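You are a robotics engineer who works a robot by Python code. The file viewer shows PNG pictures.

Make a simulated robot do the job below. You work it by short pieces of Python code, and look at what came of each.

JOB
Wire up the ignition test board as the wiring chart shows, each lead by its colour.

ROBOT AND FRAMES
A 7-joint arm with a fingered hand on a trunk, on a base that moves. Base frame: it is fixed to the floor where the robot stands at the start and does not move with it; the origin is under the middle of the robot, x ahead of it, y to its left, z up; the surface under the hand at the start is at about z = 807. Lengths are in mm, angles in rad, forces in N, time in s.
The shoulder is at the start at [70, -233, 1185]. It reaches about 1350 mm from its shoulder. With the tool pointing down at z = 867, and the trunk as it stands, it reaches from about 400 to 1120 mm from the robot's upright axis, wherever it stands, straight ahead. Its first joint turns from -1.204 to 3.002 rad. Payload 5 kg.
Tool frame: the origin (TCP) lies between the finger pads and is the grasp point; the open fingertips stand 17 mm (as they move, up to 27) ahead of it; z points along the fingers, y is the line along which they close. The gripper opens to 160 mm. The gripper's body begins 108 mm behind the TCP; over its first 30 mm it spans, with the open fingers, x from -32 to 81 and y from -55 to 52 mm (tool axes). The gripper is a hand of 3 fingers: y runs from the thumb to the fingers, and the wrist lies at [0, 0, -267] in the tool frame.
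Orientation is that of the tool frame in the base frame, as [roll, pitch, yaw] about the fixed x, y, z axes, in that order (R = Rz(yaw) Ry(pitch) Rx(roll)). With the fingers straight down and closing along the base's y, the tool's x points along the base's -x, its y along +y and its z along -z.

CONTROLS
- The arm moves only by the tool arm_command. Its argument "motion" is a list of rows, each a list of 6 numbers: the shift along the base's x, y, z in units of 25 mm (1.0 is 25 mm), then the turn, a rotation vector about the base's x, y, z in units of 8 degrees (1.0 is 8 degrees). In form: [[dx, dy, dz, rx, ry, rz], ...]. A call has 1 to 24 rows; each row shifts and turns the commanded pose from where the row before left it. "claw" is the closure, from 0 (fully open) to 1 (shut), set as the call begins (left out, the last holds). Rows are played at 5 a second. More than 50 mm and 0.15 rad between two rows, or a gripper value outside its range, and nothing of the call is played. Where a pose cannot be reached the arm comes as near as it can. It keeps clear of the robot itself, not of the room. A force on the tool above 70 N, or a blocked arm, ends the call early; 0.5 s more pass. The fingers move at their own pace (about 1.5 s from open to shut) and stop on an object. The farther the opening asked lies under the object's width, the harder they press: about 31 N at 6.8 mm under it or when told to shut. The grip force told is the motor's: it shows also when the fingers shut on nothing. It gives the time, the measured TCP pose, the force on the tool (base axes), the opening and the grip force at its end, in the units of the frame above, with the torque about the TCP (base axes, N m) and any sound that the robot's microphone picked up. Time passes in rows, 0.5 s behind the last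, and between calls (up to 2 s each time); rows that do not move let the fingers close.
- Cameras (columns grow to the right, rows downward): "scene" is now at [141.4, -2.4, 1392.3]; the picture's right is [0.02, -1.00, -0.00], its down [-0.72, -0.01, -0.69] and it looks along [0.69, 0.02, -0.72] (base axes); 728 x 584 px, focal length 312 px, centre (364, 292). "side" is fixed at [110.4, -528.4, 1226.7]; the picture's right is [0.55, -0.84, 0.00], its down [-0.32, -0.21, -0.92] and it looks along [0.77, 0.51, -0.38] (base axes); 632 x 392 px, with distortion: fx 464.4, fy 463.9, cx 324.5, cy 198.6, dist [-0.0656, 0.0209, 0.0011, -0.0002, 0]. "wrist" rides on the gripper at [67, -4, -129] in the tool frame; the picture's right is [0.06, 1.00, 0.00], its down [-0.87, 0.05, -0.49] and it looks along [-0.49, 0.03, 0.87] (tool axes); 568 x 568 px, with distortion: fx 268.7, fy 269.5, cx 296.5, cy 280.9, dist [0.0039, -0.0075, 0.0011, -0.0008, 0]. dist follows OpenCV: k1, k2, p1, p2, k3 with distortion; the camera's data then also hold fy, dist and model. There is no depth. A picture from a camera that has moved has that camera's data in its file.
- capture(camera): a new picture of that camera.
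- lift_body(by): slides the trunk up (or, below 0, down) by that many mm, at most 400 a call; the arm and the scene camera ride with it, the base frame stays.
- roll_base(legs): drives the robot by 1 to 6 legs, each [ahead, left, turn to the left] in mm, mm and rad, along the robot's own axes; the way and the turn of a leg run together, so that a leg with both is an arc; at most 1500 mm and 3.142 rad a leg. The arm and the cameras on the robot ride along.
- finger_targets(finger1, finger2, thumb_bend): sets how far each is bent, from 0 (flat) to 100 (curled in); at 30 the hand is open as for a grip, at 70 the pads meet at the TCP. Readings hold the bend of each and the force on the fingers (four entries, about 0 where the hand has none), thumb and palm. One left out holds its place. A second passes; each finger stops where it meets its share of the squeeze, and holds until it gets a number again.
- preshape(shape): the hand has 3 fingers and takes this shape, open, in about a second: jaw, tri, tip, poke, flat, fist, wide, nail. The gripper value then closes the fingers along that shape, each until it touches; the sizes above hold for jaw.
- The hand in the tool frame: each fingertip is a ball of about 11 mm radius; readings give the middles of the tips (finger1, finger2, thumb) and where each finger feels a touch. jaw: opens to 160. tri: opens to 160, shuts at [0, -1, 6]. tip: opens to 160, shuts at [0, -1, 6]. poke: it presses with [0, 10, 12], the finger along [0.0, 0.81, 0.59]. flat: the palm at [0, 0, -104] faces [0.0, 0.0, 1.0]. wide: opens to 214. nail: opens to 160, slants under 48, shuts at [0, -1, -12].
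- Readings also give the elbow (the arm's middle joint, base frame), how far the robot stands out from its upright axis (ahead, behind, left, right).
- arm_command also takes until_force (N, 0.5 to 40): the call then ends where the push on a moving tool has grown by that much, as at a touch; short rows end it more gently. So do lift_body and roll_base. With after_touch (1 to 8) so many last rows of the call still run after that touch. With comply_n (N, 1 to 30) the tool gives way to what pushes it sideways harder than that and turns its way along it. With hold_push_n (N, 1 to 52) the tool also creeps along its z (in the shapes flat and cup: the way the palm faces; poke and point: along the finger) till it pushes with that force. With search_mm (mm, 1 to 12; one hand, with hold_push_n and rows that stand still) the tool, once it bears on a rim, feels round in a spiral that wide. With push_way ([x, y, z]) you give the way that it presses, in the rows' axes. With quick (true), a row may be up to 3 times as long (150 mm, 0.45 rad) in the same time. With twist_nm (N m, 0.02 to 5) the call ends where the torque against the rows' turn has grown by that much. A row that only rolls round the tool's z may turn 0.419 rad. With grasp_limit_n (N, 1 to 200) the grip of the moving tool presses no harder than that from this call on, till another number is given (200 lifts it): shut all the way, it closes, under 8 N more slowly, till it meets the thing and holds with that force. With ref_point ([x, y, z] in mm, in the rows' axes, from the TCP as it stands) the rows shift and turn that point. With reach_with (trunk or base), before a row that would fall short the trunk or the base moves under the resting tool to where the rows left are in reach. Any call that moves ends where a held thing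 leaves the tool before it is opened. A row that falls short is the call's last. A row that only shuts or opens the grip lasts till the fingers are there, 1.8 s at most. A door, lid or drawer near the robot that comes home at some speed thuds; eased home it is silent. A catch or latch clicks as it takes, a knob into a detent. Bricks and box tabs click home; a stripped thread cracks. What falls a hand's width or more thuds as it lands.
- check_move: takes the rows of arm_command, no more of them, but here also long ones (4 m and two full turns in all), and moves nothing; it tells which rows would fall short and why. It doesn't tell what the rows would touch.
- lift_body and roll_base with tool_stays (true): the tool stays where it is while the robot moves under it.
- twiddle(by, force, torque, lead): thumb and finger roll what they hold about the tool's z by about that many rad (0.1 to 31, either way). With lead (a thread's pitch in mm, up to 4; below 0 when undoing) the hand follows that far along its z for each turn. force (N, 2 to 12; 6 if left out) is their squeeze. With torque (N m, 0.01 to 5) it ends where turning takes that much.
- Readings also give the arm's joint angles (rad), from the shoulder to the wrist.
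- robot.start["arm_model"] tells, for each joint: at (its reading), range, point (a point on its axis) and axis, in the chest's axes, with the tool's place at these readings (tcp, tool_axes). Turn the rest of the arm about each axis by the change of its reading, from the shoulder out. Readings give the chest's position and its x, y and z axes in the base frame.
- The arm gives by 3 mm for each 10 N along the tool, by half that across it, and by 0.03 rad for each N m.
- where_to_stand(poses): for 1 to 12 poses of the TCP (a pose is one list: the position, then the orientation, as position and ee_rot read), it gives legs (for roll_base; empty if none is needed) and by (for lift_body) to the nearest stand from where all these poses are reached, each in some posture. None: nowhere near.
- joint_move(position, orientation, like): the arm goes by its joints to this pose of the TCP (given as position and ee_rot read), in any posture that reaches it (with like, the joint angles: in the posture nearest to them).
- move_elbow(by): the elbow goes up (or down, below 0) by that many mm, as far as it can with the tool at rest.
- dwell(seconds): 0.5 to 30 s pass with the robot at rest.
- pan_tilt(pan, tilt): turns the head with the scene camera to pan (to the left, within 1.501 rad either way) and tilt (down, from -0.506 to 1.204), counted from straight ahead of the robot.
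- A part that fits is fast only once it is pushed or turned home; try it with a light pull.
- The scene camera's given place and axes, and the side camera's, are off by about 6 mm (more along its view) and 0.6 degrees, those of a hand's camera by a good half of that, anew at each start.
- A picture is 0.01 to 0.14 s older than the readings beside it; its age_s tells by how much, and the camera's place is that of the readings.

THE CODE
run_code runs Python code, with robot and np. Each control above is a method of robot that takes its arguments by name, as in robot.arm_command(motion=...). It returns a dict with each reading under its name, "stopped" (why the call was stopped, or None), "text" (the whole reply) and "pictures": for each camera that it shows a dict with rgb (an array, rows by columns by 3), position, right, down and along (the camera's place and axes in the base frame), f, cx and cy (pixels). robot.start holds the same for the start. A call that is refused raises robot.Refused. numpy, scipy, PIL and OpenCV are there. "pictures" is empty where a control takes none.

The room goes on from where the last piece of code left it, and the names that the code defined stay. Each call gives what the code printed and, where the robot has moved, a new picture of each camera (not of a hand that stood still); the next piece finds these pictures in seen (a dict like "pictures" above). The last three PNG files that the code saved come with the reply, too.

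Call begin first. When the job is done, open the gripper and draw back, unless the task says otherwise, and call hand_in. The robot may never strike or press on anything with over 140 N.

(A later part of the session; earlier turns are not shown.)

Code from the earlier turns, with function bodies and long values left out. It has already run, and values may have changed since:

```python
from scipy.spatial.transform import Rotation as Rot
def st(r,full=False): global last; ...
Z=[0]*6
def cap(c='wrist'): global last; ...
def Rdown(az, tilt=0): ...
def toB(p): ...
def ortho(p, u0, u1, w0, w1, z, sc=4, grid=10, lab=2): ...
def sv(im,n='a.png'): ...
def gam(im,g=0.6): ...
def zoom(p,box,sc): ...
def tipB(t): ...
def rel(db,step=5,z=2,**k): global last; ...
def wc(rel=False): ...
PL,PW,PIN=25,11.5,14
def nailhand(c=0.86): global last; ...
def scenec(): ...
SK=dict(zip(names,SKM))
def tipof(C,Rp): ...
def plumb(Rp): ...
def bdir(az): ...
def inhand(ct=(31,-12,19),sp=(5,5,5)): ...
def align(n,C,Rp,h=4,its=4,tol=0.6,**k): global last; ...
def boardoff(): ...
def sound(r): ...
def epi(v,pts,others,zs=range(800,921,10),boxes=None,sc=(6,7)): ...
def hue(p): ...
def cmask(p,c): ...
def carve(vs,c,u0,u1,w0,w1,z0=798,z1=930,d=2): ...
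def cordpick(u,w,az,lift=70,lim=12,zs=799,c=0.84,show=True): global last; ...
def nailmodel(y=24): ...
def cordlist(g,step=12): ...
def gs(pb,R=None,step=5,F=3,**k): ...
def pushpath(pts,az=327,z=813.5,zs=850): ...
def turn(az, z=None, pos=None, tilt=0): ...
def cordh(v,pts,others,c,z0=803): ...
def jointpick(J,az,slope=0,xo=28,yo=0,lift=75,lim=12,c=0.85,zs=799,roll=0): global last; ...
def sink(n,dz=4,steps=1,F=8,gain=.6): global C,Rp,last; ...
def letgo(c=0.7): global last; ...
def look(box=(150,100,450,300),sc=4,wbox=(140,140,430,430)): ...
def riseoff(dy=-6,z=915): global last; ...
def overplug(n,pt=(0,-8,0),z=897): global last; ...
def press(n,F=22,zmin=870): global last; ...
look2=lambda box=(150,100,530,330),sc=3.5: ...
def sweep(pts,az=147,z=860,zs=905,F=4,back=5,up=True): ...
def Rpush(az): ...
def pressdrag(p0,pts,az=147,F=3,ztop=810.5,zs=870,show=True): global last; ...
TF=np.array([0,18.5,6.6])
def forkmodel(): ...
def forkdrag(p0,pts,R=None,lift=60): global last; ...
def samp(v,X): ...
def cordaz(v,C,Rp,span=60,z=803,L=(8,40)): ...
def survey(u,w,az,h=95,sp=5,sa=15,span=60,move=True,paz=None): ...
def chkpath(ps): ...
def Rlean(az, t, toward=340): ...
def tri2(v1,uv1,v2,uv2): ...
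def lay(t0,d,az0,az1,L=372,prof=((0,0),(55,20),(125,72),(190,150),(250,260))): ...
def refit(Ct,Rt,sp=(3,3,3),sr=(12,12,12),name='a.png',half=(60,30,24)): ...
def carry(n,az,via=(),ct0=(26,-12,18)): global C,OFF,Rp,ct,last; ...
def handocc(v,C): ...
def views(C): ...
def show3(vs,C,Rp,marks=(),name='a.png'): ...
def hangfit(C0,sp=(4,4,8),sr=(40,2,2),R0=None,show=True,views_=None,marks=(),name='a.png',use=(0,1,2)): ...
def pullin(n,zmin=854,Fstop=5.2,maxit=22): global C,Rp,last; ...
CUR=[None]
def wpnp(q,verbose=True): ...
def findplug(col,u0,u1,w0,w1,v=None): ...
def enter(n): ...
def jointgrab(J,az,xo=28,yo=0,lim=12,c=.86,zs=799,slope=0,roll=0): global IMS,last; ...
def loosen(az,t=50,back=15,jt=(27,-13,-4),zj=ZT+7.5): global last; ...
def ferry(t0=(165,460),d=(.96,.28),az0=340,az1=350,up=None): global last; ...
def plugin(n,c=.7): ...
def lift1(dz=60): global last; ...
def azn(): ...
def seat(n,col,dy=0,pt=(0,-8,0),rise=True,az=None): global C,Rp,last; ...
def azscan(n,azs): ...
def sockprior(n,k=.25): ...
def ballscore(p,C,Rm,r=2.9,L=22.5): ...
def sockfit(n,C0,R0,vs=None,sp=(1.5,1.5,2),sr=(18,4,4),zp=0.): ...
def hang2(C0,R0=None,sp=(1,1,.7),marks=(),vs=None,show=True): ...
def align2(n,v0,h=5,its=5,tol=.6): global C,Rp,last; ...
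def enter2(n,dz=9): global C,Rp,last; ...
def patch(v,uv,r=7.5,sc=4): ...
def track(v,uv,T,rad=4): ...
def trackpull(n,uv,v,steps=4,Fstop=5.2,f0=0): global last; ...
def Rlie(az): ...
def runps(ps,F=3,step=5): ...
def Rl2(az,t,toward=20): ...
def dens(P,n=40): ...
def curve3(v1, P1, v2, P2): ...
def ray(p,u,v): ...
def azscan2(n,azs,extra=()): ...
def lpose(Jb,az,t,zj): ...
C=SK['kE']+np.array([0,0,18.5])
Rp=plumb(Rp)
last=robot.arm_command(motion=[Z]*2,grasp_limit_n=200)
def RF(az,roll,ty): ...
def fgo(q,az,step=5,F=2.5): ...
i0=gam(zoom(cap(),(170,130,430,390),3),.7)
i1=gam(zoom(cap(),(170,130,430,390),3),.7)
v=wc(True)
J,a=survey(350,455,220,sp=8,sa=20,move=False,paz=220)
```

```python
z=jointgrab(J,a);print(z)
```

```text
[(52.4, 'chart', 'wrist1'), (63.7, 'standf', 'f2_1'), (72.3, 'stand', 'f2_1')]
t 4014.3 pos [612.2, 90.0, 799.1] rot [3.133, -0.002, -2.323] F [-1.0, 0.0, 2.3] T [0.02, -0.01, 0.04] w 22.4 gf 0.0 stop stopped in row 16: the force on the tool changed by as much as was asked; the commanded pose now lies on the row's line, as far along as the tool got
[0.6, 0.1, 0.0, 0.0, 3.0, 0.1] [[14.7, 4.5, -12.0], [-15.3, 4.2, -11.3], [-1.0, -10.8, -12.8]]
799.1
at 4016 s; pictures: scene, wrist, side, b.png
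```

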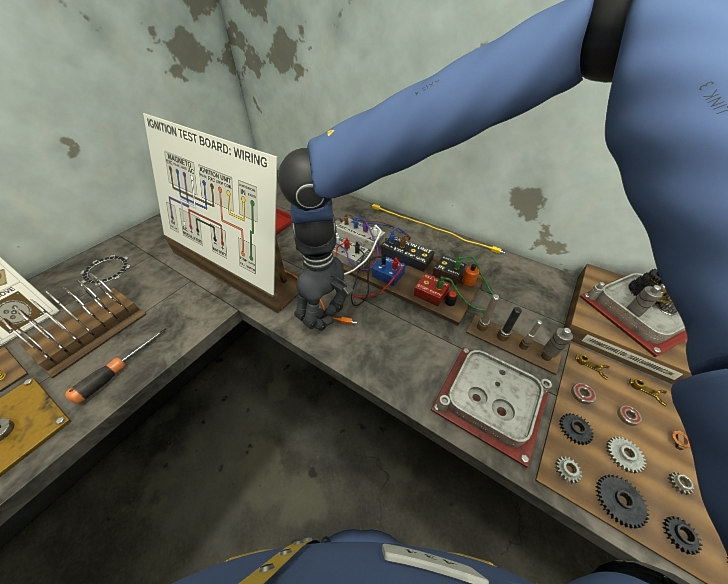

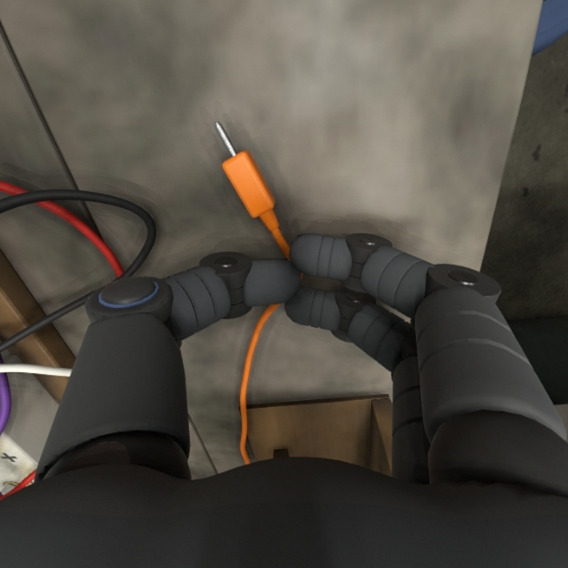

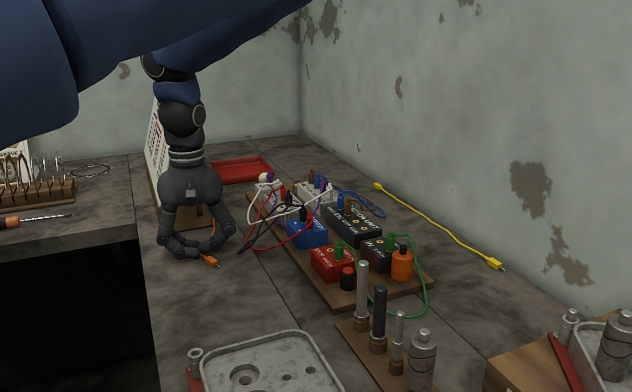

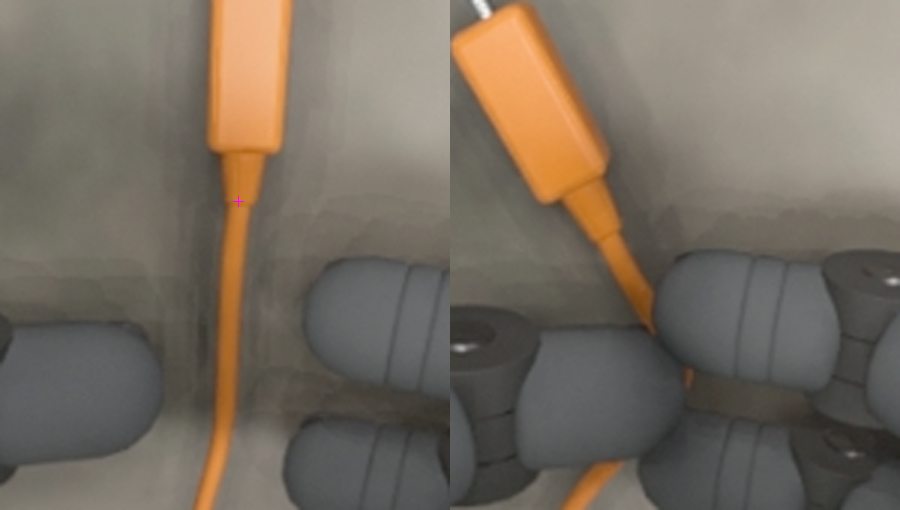

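```python
print(loosen(a))
```

```text
[(10.5, 'table', 'f1_0'), (75.0, 'standf', 'f2_0'), (81.5, 'chart', 'f2_0')]
[1, 2, 3, 4, 5] every row is in reach

t 4025.8 pos [619.5, 96.7, 823.7] rot [3.139, 0.878, -2.317] F [0.4, 0.4, 0.1] T [-0.01, 0.04, 0.02] w 0.0 gf 12.2 stop None
True
at 4035 s; pictures: scene, wrist, side, b.png
```

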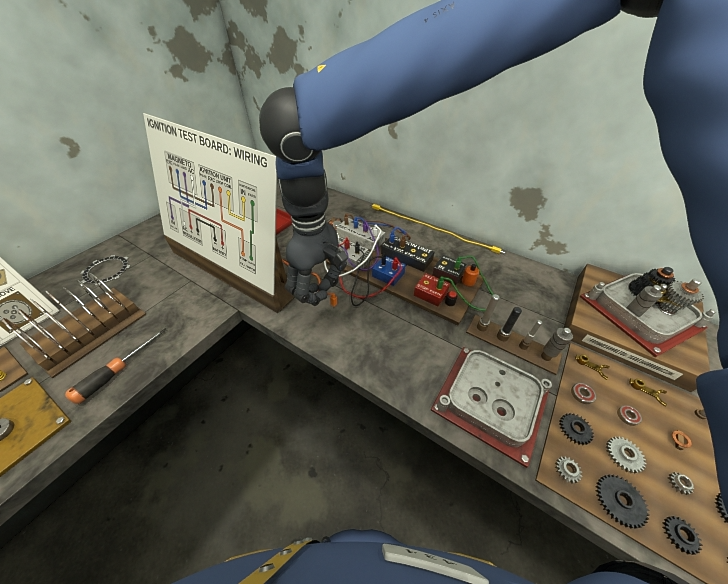

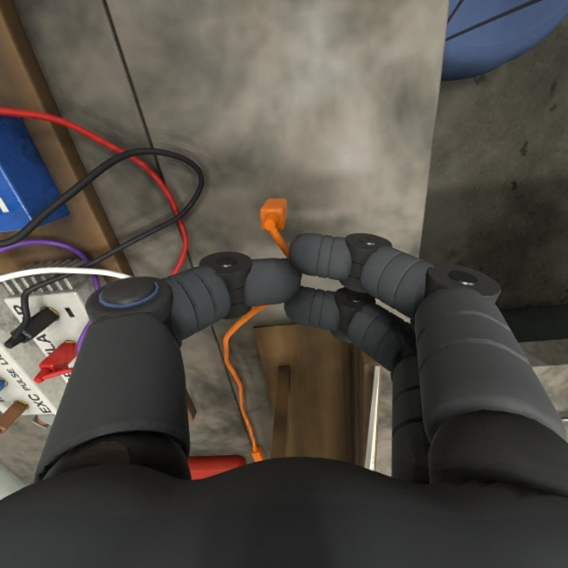

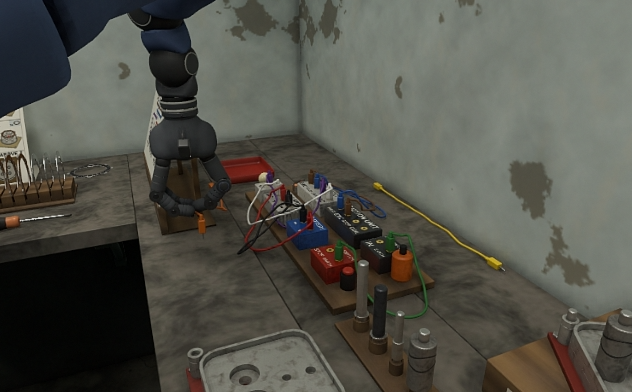

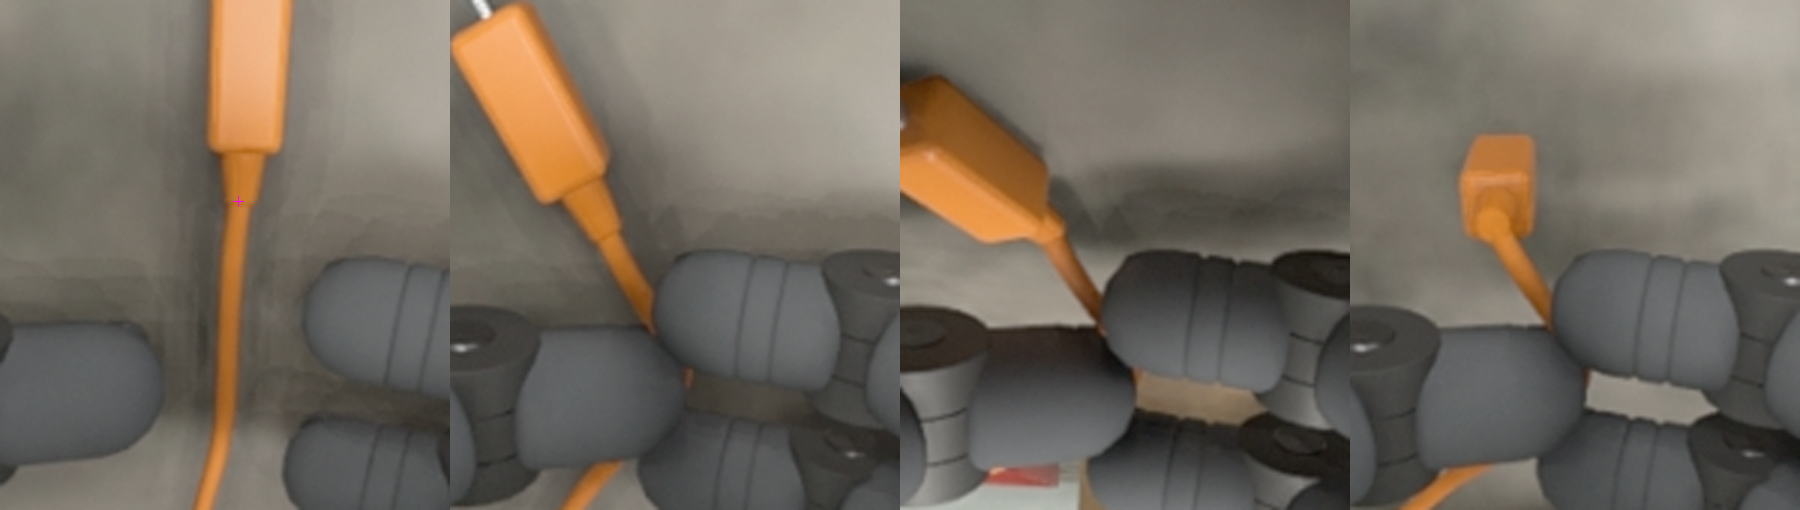

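```python
last=robot.arm_command(motion=[Z]*2,claw=1.0,grasp_limit_n=20)
ps=[((370,515,905),Rdown(230)),((260,530,915),Rdown(237))]
print(runps(ps));st(last)
sv(zoom(cap('side'),(130,130,360,320),4),'b.png')
```

```text
[1, 2] every row is in reach

True
t 4047.0 pos [586.8, -71.8, 916.8] rot [-3.139, -0.002, -2.146] F [0.5, -0.1, -0.6] T [-0.03, -0.02, -0.01] w 0.0 gf 19.8 stop None
at 4047 s; pictures: scene, wrist, side, b.png
```

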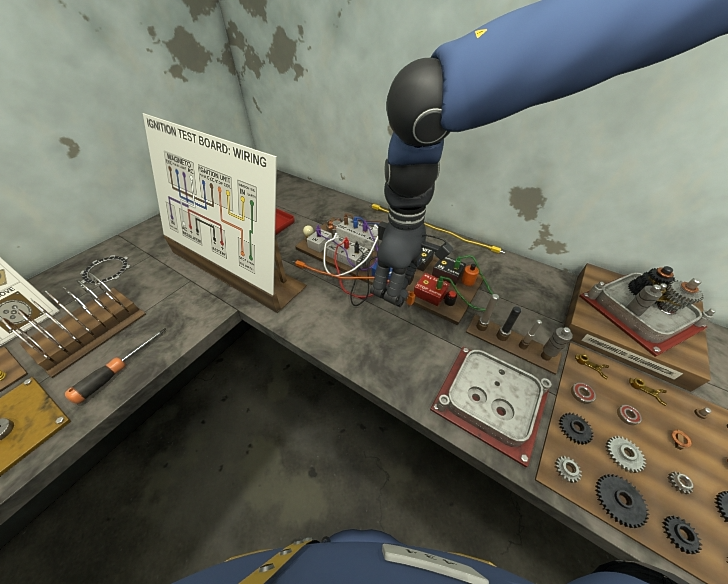

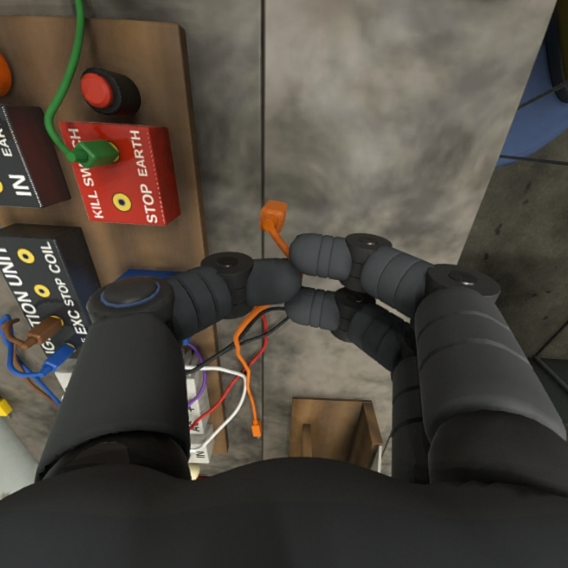

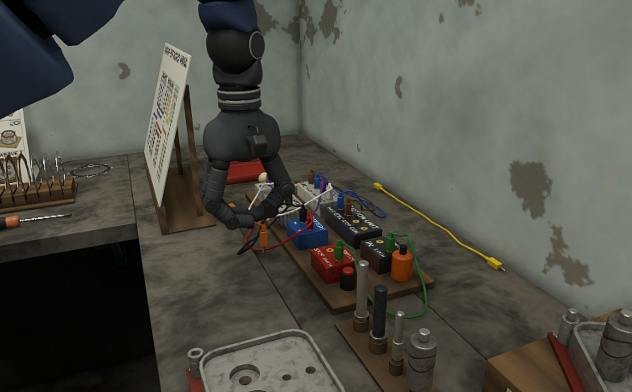

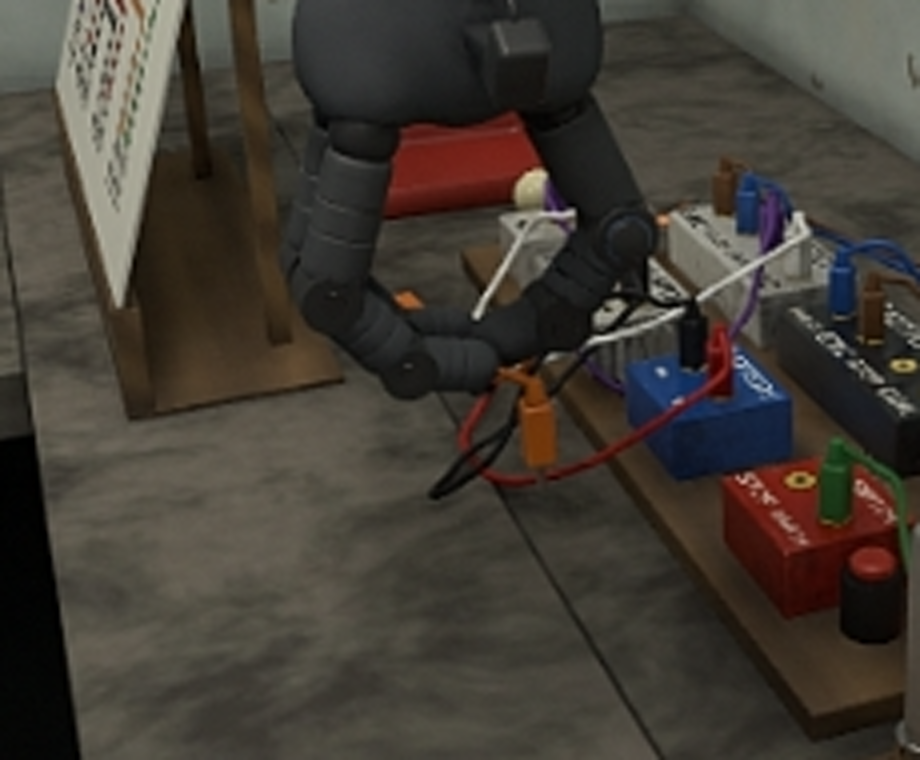

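```python
ps=[((200,480,1000),Rdown(245)),((270,460,1100),Rdown(265)),((360,470,1160),Rdown(290)),((375,480,1215),Rdown(300))]
if chkpath(ps):
    ims=[]
    for pb,R in ps:
        if not gs(pb,R,step=5,F=3):break
        ims.append(zoom(cap('side'),(130,20,330,300),2))
    last=robot.dwell(seconds=1.5);st(last)
    sv(np.hstack(ims),'b.png')
```

```text
[1, 2, 3, 4] every row is in reach

t 4072.3 pos [606.6, 51.1, 1214.9] rot [-3.14, -0.001, -1.051] F [0.8, 0.5, -0.6] T [-0.03, 0.01, -0.01] w 0.0 gf 19.7 stop None
at 4072 s; pictures: scene, wrist, side, b.png
```

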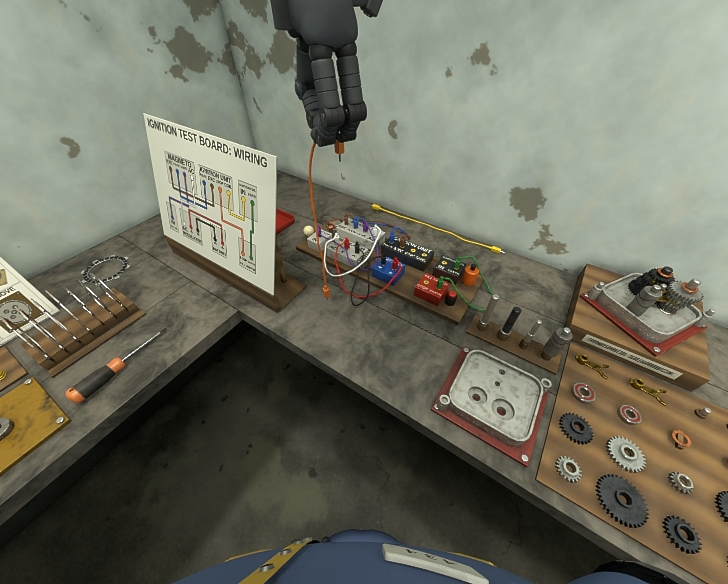

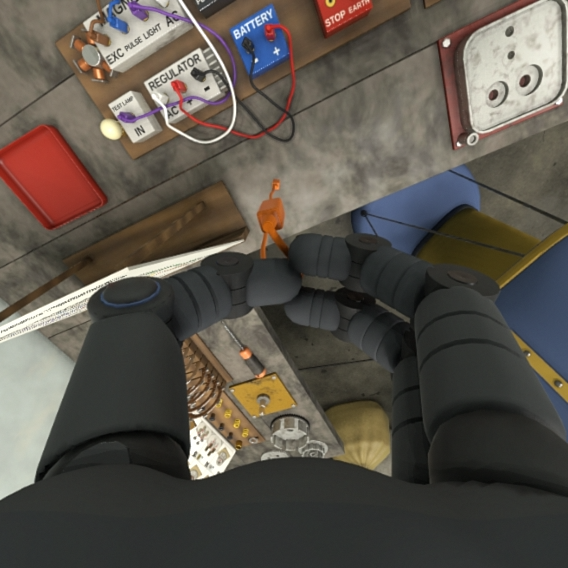

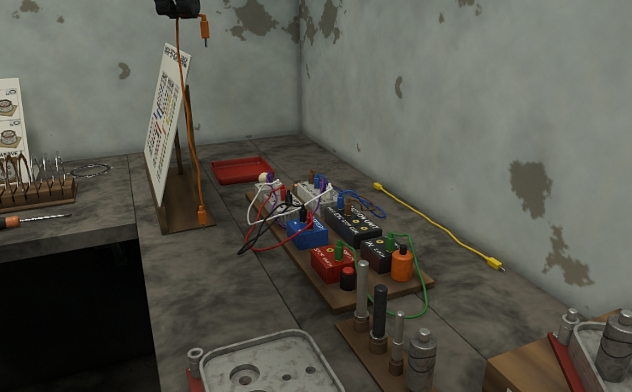

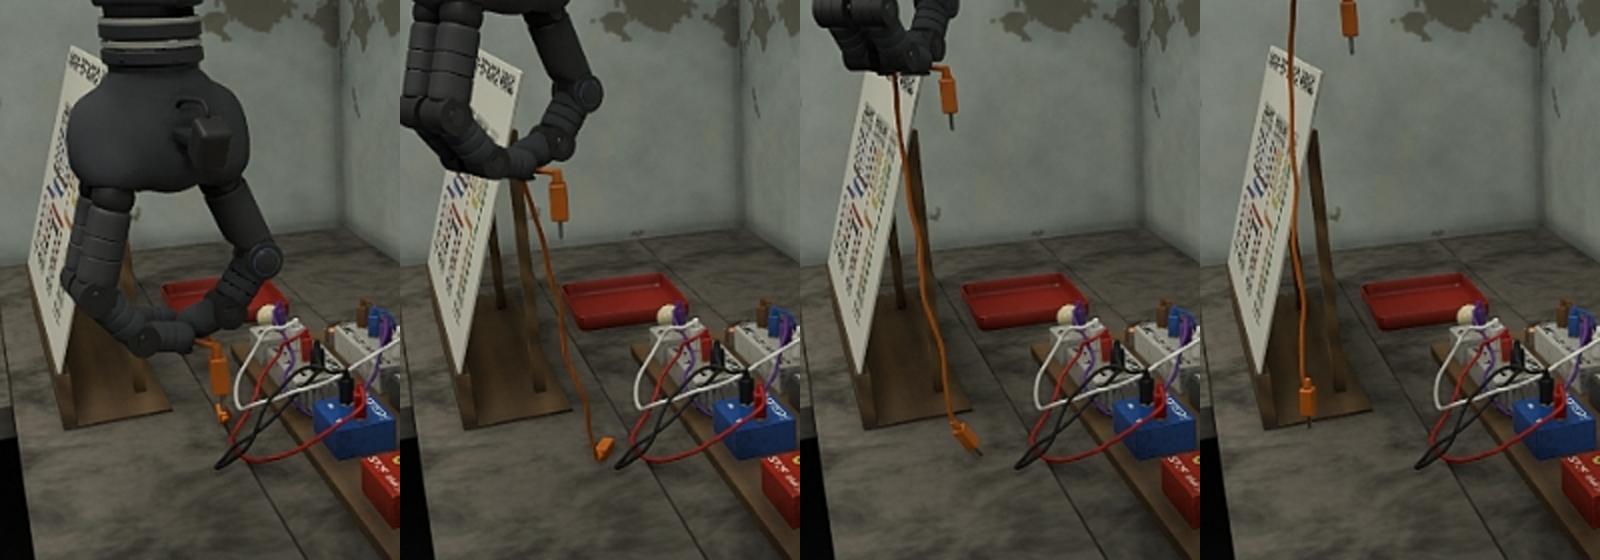

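```python
azscan2('uS',[180,200,210,220,230,240,250,340,350,355,360,365,370,375,380,390])
azscan2('kS',[150,170,180,200,220,240,250,260,270,280,300,330,360,380],extra=('uS',))
```

```text
== uS with ()
180 [(-9.7, 'plug_uP', 'f2_1'), (-4.1, 'plug_uE', 'f2_0')] [(-14.9, 'plug_uP', 'f2_0')]
200 [(-11.9, 'plug_uE', 'f2_0'), (1.7, 'plug_uP', 'f2_0')] [(3.7, 'plug_uP', 'f2_0')]
210 [(-13.7, 'plug_uE', 'f2_0'), (8.8, 'plug_uP', 'f2_0')] [(10.1, 'plug_b-', 'f1_1')]
220 [(-9.1, 'plug_uE', 'f2_0'), (14.0, 'plug_uP', 'f2_0')] [(9.4, 'plug_b-', 'f1_1')]
230 [(-3.3, 'plug_uE', 'f2_0'), (18.1, 'plug_uP', 'f2_0')] [(2.8, 'plug_b+', 'f1_1')]
240 [(-2.0, 'plug_uE', 'th0'), (17.8, 'plug_b-', 'f2_1')] [(2.0, 'plug_b+', 'f1_1')]
250 [(-3.2, 'plug_uE', 'th0'), (15.4, 'plug_b+', 'f2_1')] [(-1.2, 'plug_b+', 'f2_1')]
340 [(4.9, 'plug_uE', 'th1'), (22.6, 'plug_uP', 'th1')] [(6.4, 'plug_uE', 'th0')]
350 [(10.6, 'plug_uE', 'th1'), (29.9, 'plug_uP', 'th1')] [(12.2, 'plug_uE', 'th0')]
355 [(13.4, 'plug_uE', 'th1'), (33.7, 'plug_uP', 'th1')] [(15.0, 'plug_uE', 'th0')]
360 [(16.1, 'plug_uE', 'th1'), (36.3, 'plug_b-', 'th1')] [(17.6, 'plug_uE', 'th0')]
365 [(18.7, 'plug_uE', 'th1'), (35.0, 'plug_b-', 'th1')] [(20.2, 'plug_uE', 'th0')]
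370 [(21.2, 'plug_uE', 'th1'), (32.8, 'plug_b+', 'th1')] [(22.6, 'plug_uE', 'th0')]
375 [(23.5, 'plug_uE', 'th0'), (30.7, 'plug_b+', 'th1')] [(23.8, 'plug_b+', 'th1')]
380 [(25.6, 'plug_uE', 'th0'), (29.0, 'plug_b+', 'th1')] [(20.8, 'plug_b+', 'th1')]
390 [(27.4, 'plug_b+', 'th1'), (29.1, 'plug_uE', 'th0')] [(17.1, 'plug_b+', 'th1')]
== kS with ('uS',)
150 [(-0.9, 'plug_kE', 'th1'), (16.1, 'plug_b+', 'f1_1')] [(-1.0, 'plug_b+', 'f1_1')]
170 [(10.3, 'plug_b+', 'f2_1'), (10.7, 'plug_kE', 'th1')] [(-7.7, 'plug_b+', 'f2_1')]
180 [(8.6, 'plug_b+', 'f2_1'), (16.2, 'plug_kE', 'th1')] [(-3.3, 'plug_b+', 'f2_1')]
200 [(19.1, 'plug_b+', 'f2_1'), (25.8, 'plug_kE', 'th0')] [(20.0, 'plug_b+', 'f2_0')]
220 [(28.2, 'plug_kE', 'f1_0'), (34.3, 'plug_b+', 'f2_0')] [(34.4, 'plug_kE', 'th0')]
240 [(23.2, 'plug_kE', 'f1_0'), (43.5, 'plug_b+', 'f2_0')] [(40.0, 'plug_kE', 'f1_0')]
250 [(20.3, 'plug_kE', 'f1_0'), (49.1, 'plug_b+', 'f2_0')] [(35.0, 'plug_kE', 'f1_0')]
260 [(17.2, 'plug_kE', 'f1_0'), (44.2, 'plug_b+', 'th1')] [(29.7, 'plug_kE', 'f1_0')]
270 [(13.9, 'plug_kE', 'f1_0'), (38.1, 'plug_b+', 'th1')] [(24.1, 'plug_kE', 'f1_0')]
280 [(9.9, 'plug_kE', 'f1_0'), (32.6, 'plug_b+', 'th1')] [(18.2, 'plug_kE', 'f1_0')]
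300 [(-0.0, 'plug_kE', 'f1_0'), (25.7, 'button', 'f1_0')] [(6.3, 'plug_kE', 'f1_0')]
330 [(-16.8, 'plug_kE', 'f1_0'), (18.1, 'button', 'f1_0')] [(-6.2, 'plug_kE', 'f1_0')]
360 [(-4.3, 'plug_kE', 'f2_0'), (14.9, 'button', 'f2_0')] [(4.4, 'plug_kE', 'f2_0')]
380 [(-12.1, 'plug_kE', 'f2_0'), (16.1, 'button', 'f2_0')] [(7.8, 'plug_kE', 'f2_0')]
at 4072 s; pictures: none, as the robot has not moved
```

```python
ps=[((280,475,1220),Rdown(325)),((185,470,1205),Rdown(350))]
if runps(ps):
    last=robot.dwell(seconds=2.5);im0=zoom(cap('side'),(130,60,380,350),2)
    t0=np.array((185,470.));d=np.array((.42,.91))
    ps=[((*(t0+d*s),z),Rdown(az)) for s,z,az in ((0,1173,350),(55,1151,351),(125,1099,352),(190,1030,353),(235,985,355))]
    print(runps(ps));last=robot.dwell(seconds=1)
    sv(np.hstack([im0,zoom(cap('side'),(130,60,380,350),2)]),'b.png')
```

```text
[1, 2] every row is in reach

[1, 2, 3, 4, 5] every row is in reach

True
at 4106 s; pictures: scene, wrist, side, b.png
```

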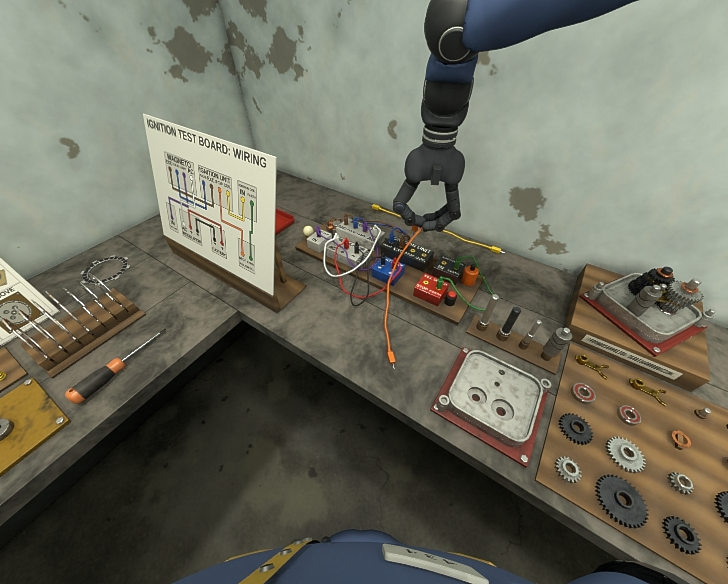

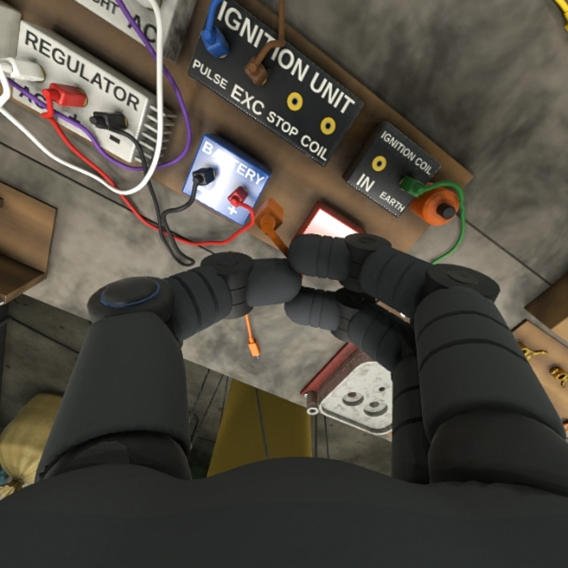

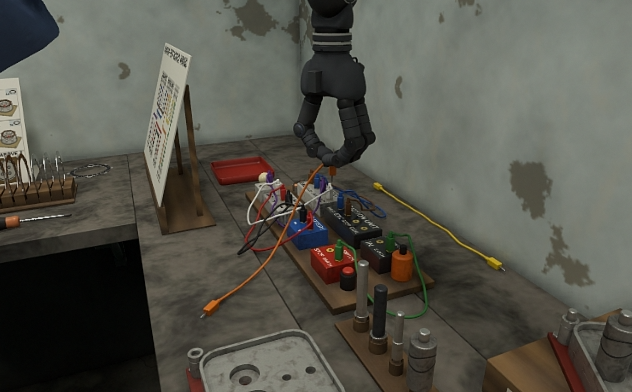

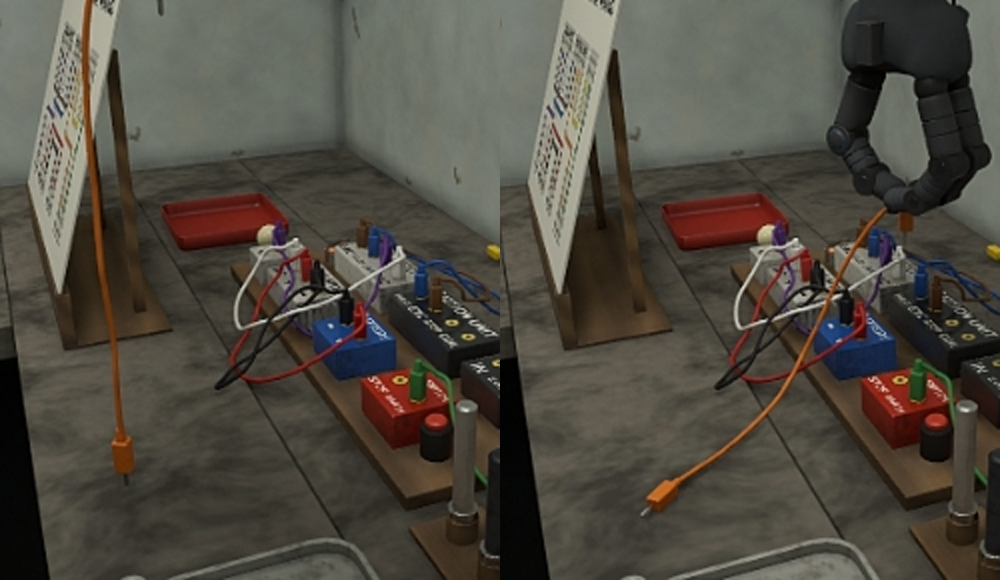

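```python
n='uS';CUR[0]=n
last=robot.dwell(seconds=1.5)
ok=carry(n,358,ct0=(24,-15,14))
if ok: C,Rp=align(n,C,Rp,h=5)
```

```text
C [309.49 698.05 970.13] axis [ 0.01 -0.01 -1.  ] [3.64, 3.63] tool [ 25.8 -16.7  15.1]
in tool [ 25.78 -16.75  15.05]
[(8.6, 'unit', 'f1_0'), (15.2, 'coilb', 'f2_0'), (15.2, 'plug_uE', 'th1')] [(12.5, 'unit', 'th0'), (13.9, 'coilb', 'f2_0')]
C [327.8  757.27 890.08] axis [ 0.01  0.02 -1.  ] [3.28, 3.27] tool [ 25.2 -15.5  15.9]
in tool [ 25.17 -15.47  15.91]
C [330.91 757.42 878.67] axis [ 0.    0.02 -1.  ] [2.93, 2.93] tool [ 25.4 -15.9  15.6]
  err [-0.42  0.62  4.86]
C [331.45 756.93 878.86] axis [-0.02  0.03 -1.  ] [3.12, 3.11] tool [ 26.3 -14.6  16.8]
  err [0.12 0.14 5.04]
at 4124 s; pictures: scene, wrist, side, a.png
```

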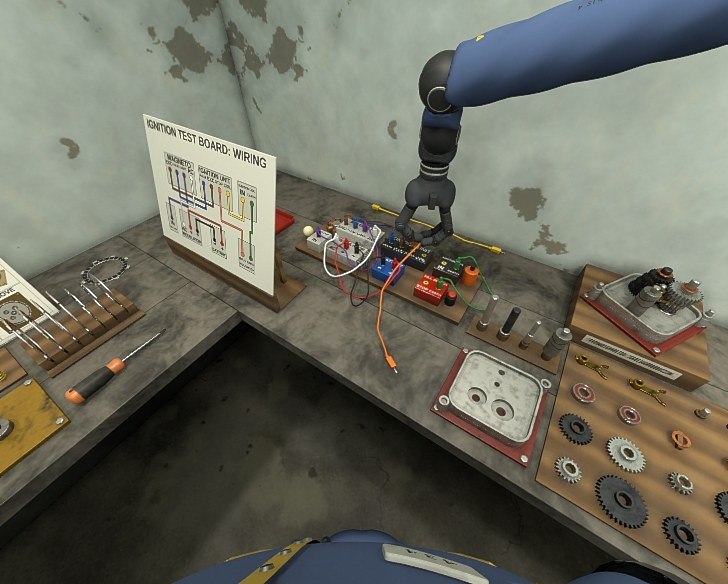

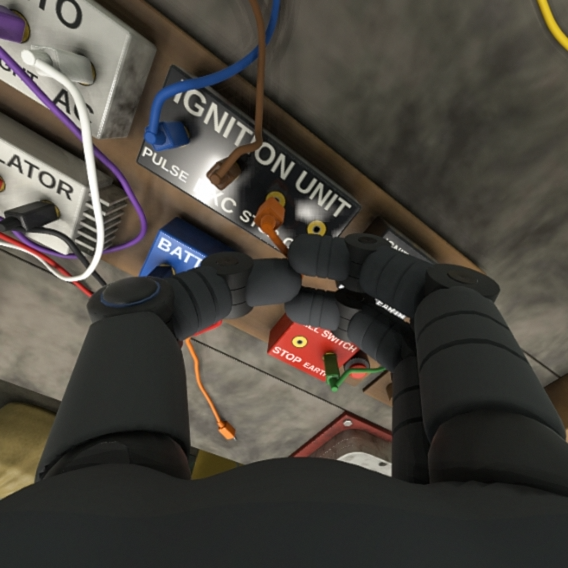

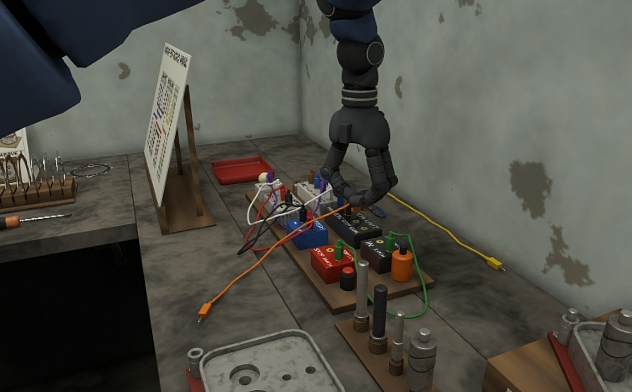

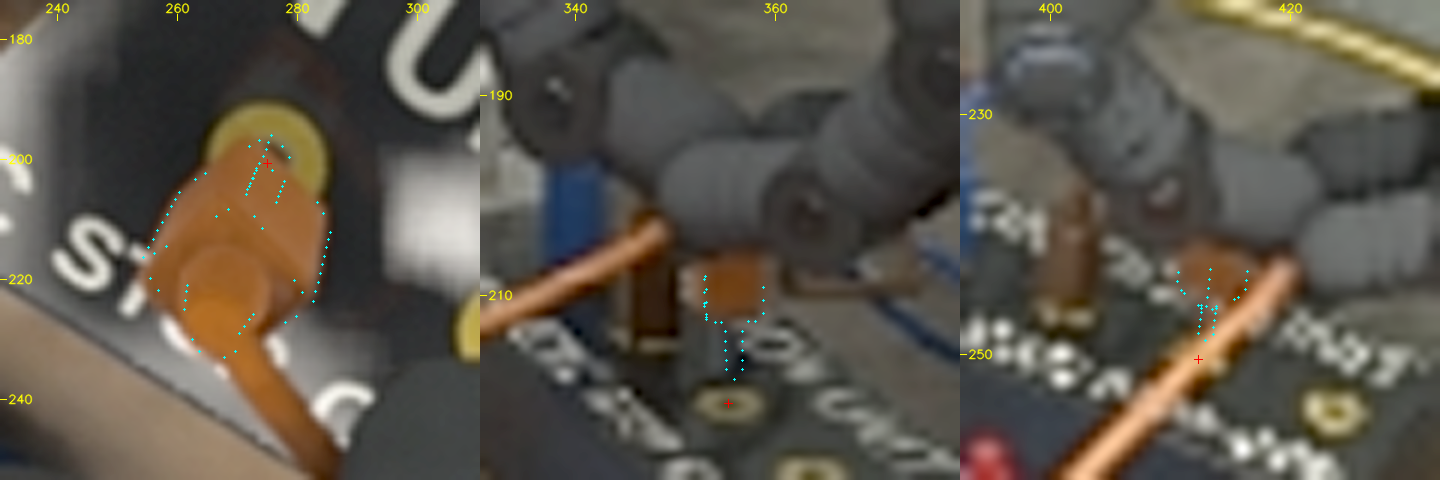

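```python
last=robot.dwell(seconds=2)
C,Rp,vs=hangfit(C,R0=plumb(Rp),sp=(1.5,1.5,2),sr=(15,.7,.7),marks=[SK[n]])
print(toB(C-SK[n]-[0,0,PL/2+PIN]), toB(tipof(C,Rp)-SK[n]))
```

```text
C [331.75 756.57 879.73] axis [-0.01 -0.01 -1.  ] [3.0, 3.0] tool [ 26.2 -15.   16. ]
[ 0.42 -0.23  5.91] [ 0.26 -0.43  5.91]
at 4126 s; pictures: scene, wrist, side, a.png
```

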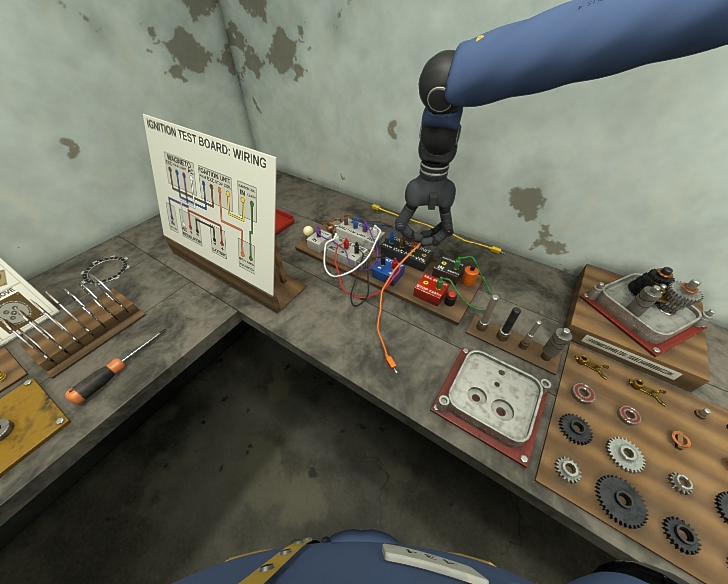

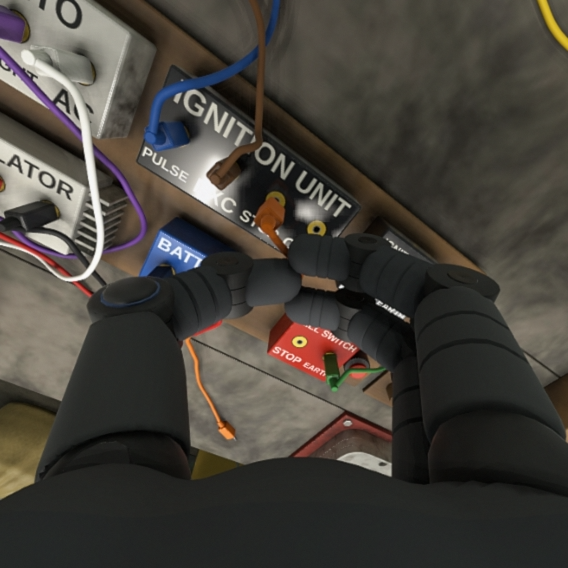

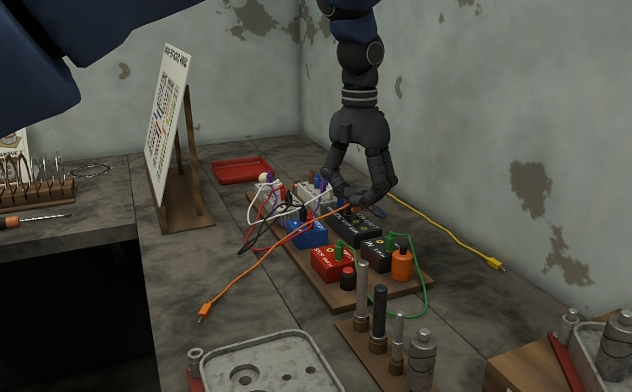

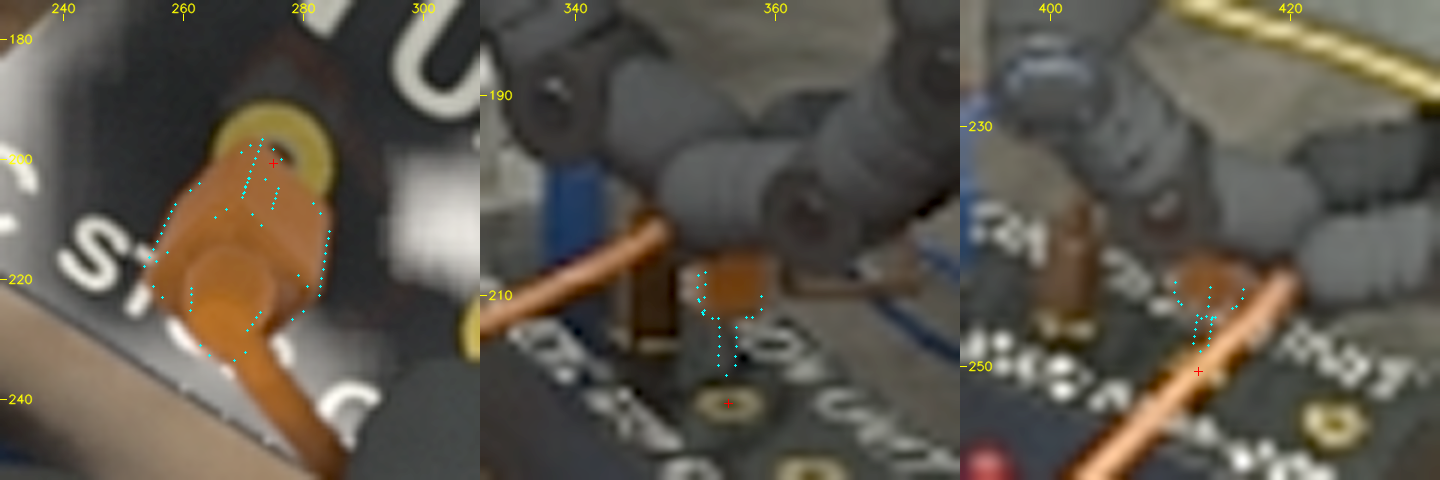

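```python
print(plugin(n,.75))
```

```text
TCP [305.87 743.1  889.9 ] F [-0.25 -0.2  -0.4 ] None
C [331.28 756.58 872.38] axis [ 0.03  0.02 -1.  ] [3.08, 2.87] tool [ 24.7 -14.8  17.4]
   top err [-0.74 -0.62] tip err [ 0.77  0.27 -1.42]
TCP [304.53 743.61 886.3 ] F [ 0.3   0.64 -0.1 ] None
C [331.4  757.38 873.07] axis [ 0.02 -0.01 -1.  ] [3.05, 3.05] tool [ 25.7 -15.9  13.1]
   top err [-0.36  0.86] tip err [ 0.57  0.26 -0.73]
TCP [304.28 744.13 884.2 ] F [-0.39  0.49  1.1 ] None
C [331.63 757.27 872.65] axis [ 0.01 -0.01 -1.  ] [3.11, 2.94] tool [ 25.4 -16.7  11.4]
   top err [0.02 0.62] tip err [ 0.62  0.3  -1.16]
entered True
z 880.3 F [0.1 0.3 0.5] top [ 1.7 -1.6] tip [-0.   0.3 -2.4] 3.53 
z 875.8 F [-0.1 -0.5  0.9] top [ 1.1 -1.3] tip [-0.5  0.2 -3.2] 3.09 
z 872.9 F [-0.  -0.1  0.3] top [ 1.1 -0.8] tip [-0.2  0.4 -4.5] 3.36 
z 868.1 F [-0.4 -0.   2. ] top [1.3 0.6] tip [-0.5  0.1 -3.6] 2.91 
z 866.7 F [-0.7 -0.   3.2] top [1.5 1.1] tip [-0.4  0.4 -3.9] 3.06 
z 865.0 F [-1.2  0.2  5.1] top [1.3 0.7] tip [-0.3  0.2 -5.2] 2.79 
z 863.4 F [-2.4 -0.   6.8] top [ 0.6 -1. ] tip [-0.9  0.7 -9.4] 2.85 
t 4142.8 pos [791.8, -154.4, 865.3] rot [3.138, 0.004, -0.032] F [0.4, 0.3, 1.2] T [0.04, -0.04, 0.03] w 0.0 gf 8.6 stop None
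t 4145.2 pos [791.7, -154.5, 864.8] rot [3.137, 0.006, -0.035] F [-0.8, -0.6, -0.2] T [0.01, -0.01, -0.02] w 38.9 gf 0.1 stop None
[[15.5, 30.8, -11.8], [-15.5, 30.5, -12.1], [0.3, -32.6, -12.9]] [0.1, 0.0, 0.1, 0.0, 0.0, 0.1]
True
at 4145 s; pictures: scene, wrist, side, a.png, b.png
```

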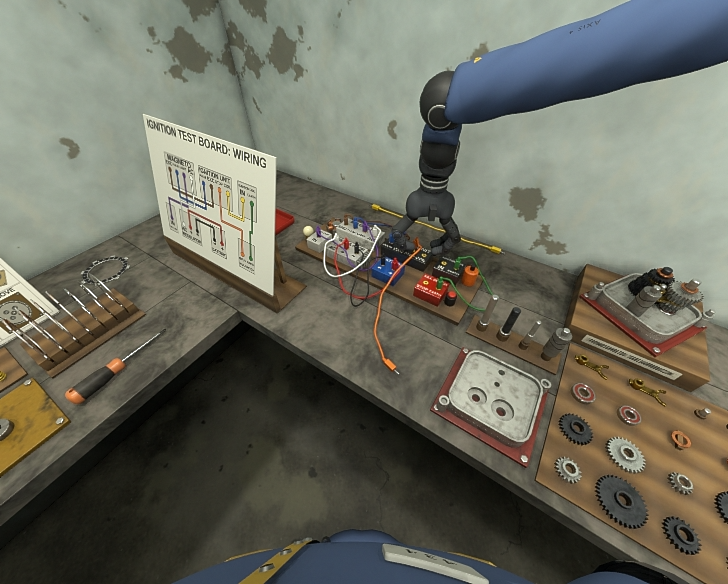

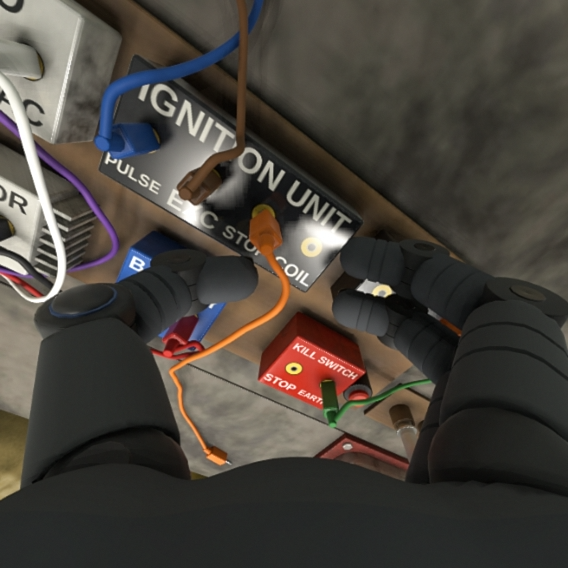

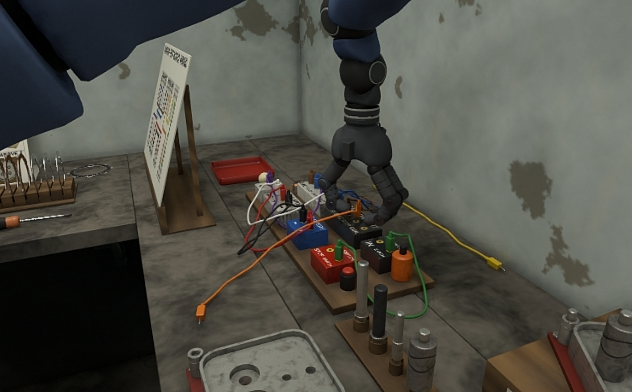

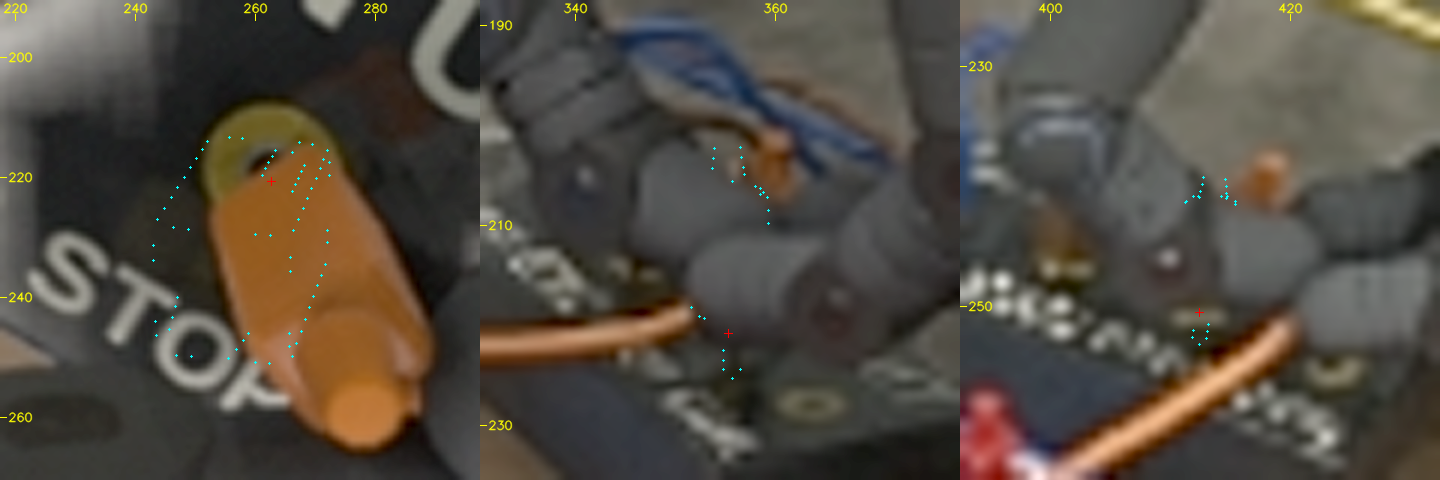

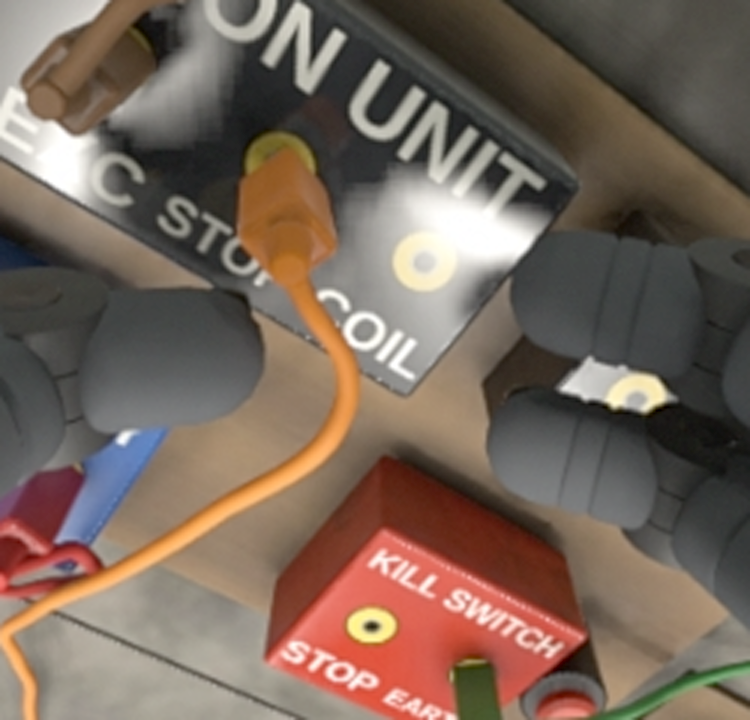

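```python
vs=views(SK[n]+[0,0,22])
best=[]
for z0 in (19,22,25):
  for roll_ in (0,30,60):
    R0=Rot.from_euler('z',roll_,degrees=True).as_matrix()@plumb(Rp)
    C1,R1,_,scs=sockfit(n,SK[n]+[0,0,z0],R0,vs=vs,sp=(3,3,3),sr=(18,8,8))
    best.append((sum(scs),C1,R1));print(z0,roll_,toB(C1),toB(R1[:,0]),scs)
_,C,Rp=max(best,key=lambda x:x[0]);show3(vs,C,Rp,[SK[n]],'c.png')
```

```text
19 0 [331.21 755.04 858.4 ] [ 0.02  0.14 -0.99] [3.73, 3.67]
19 30 [331.21 755.03 858.4 ] [ 0.02  0.14 -0.99] [3.73, 3.69]
19 60 [331.21 755.03 858.4 ] [ 0.02  0.14 -0.99] [3.76, 3.47]
22 0 [331.3  754.99 858.27] [ 0.02  0.15 -0.99] [3.55, 3.46]
22 30 [328.25 758.64 871.63] [ 0.1  -0.07 -0.99] [3.5, 3.5]
22 60 [331.24 756.05 865.13] [-0.    0.04 -1.  ] [3.26, 3.26]
25 0 [328.25 758.64 871.63] [ 0.1  -0.07 -0.99] [3.47, 3.21]
25 30 [328.25 758.64 871.63] [ 0.1  -0.07 -0.99] [3.51, 3.51]
25 60 [328.25 758.64 871.62] [ 0.1  -0.07 -0.99] [3.5, 3.22]
at 4145 s; pictures: c.png
```

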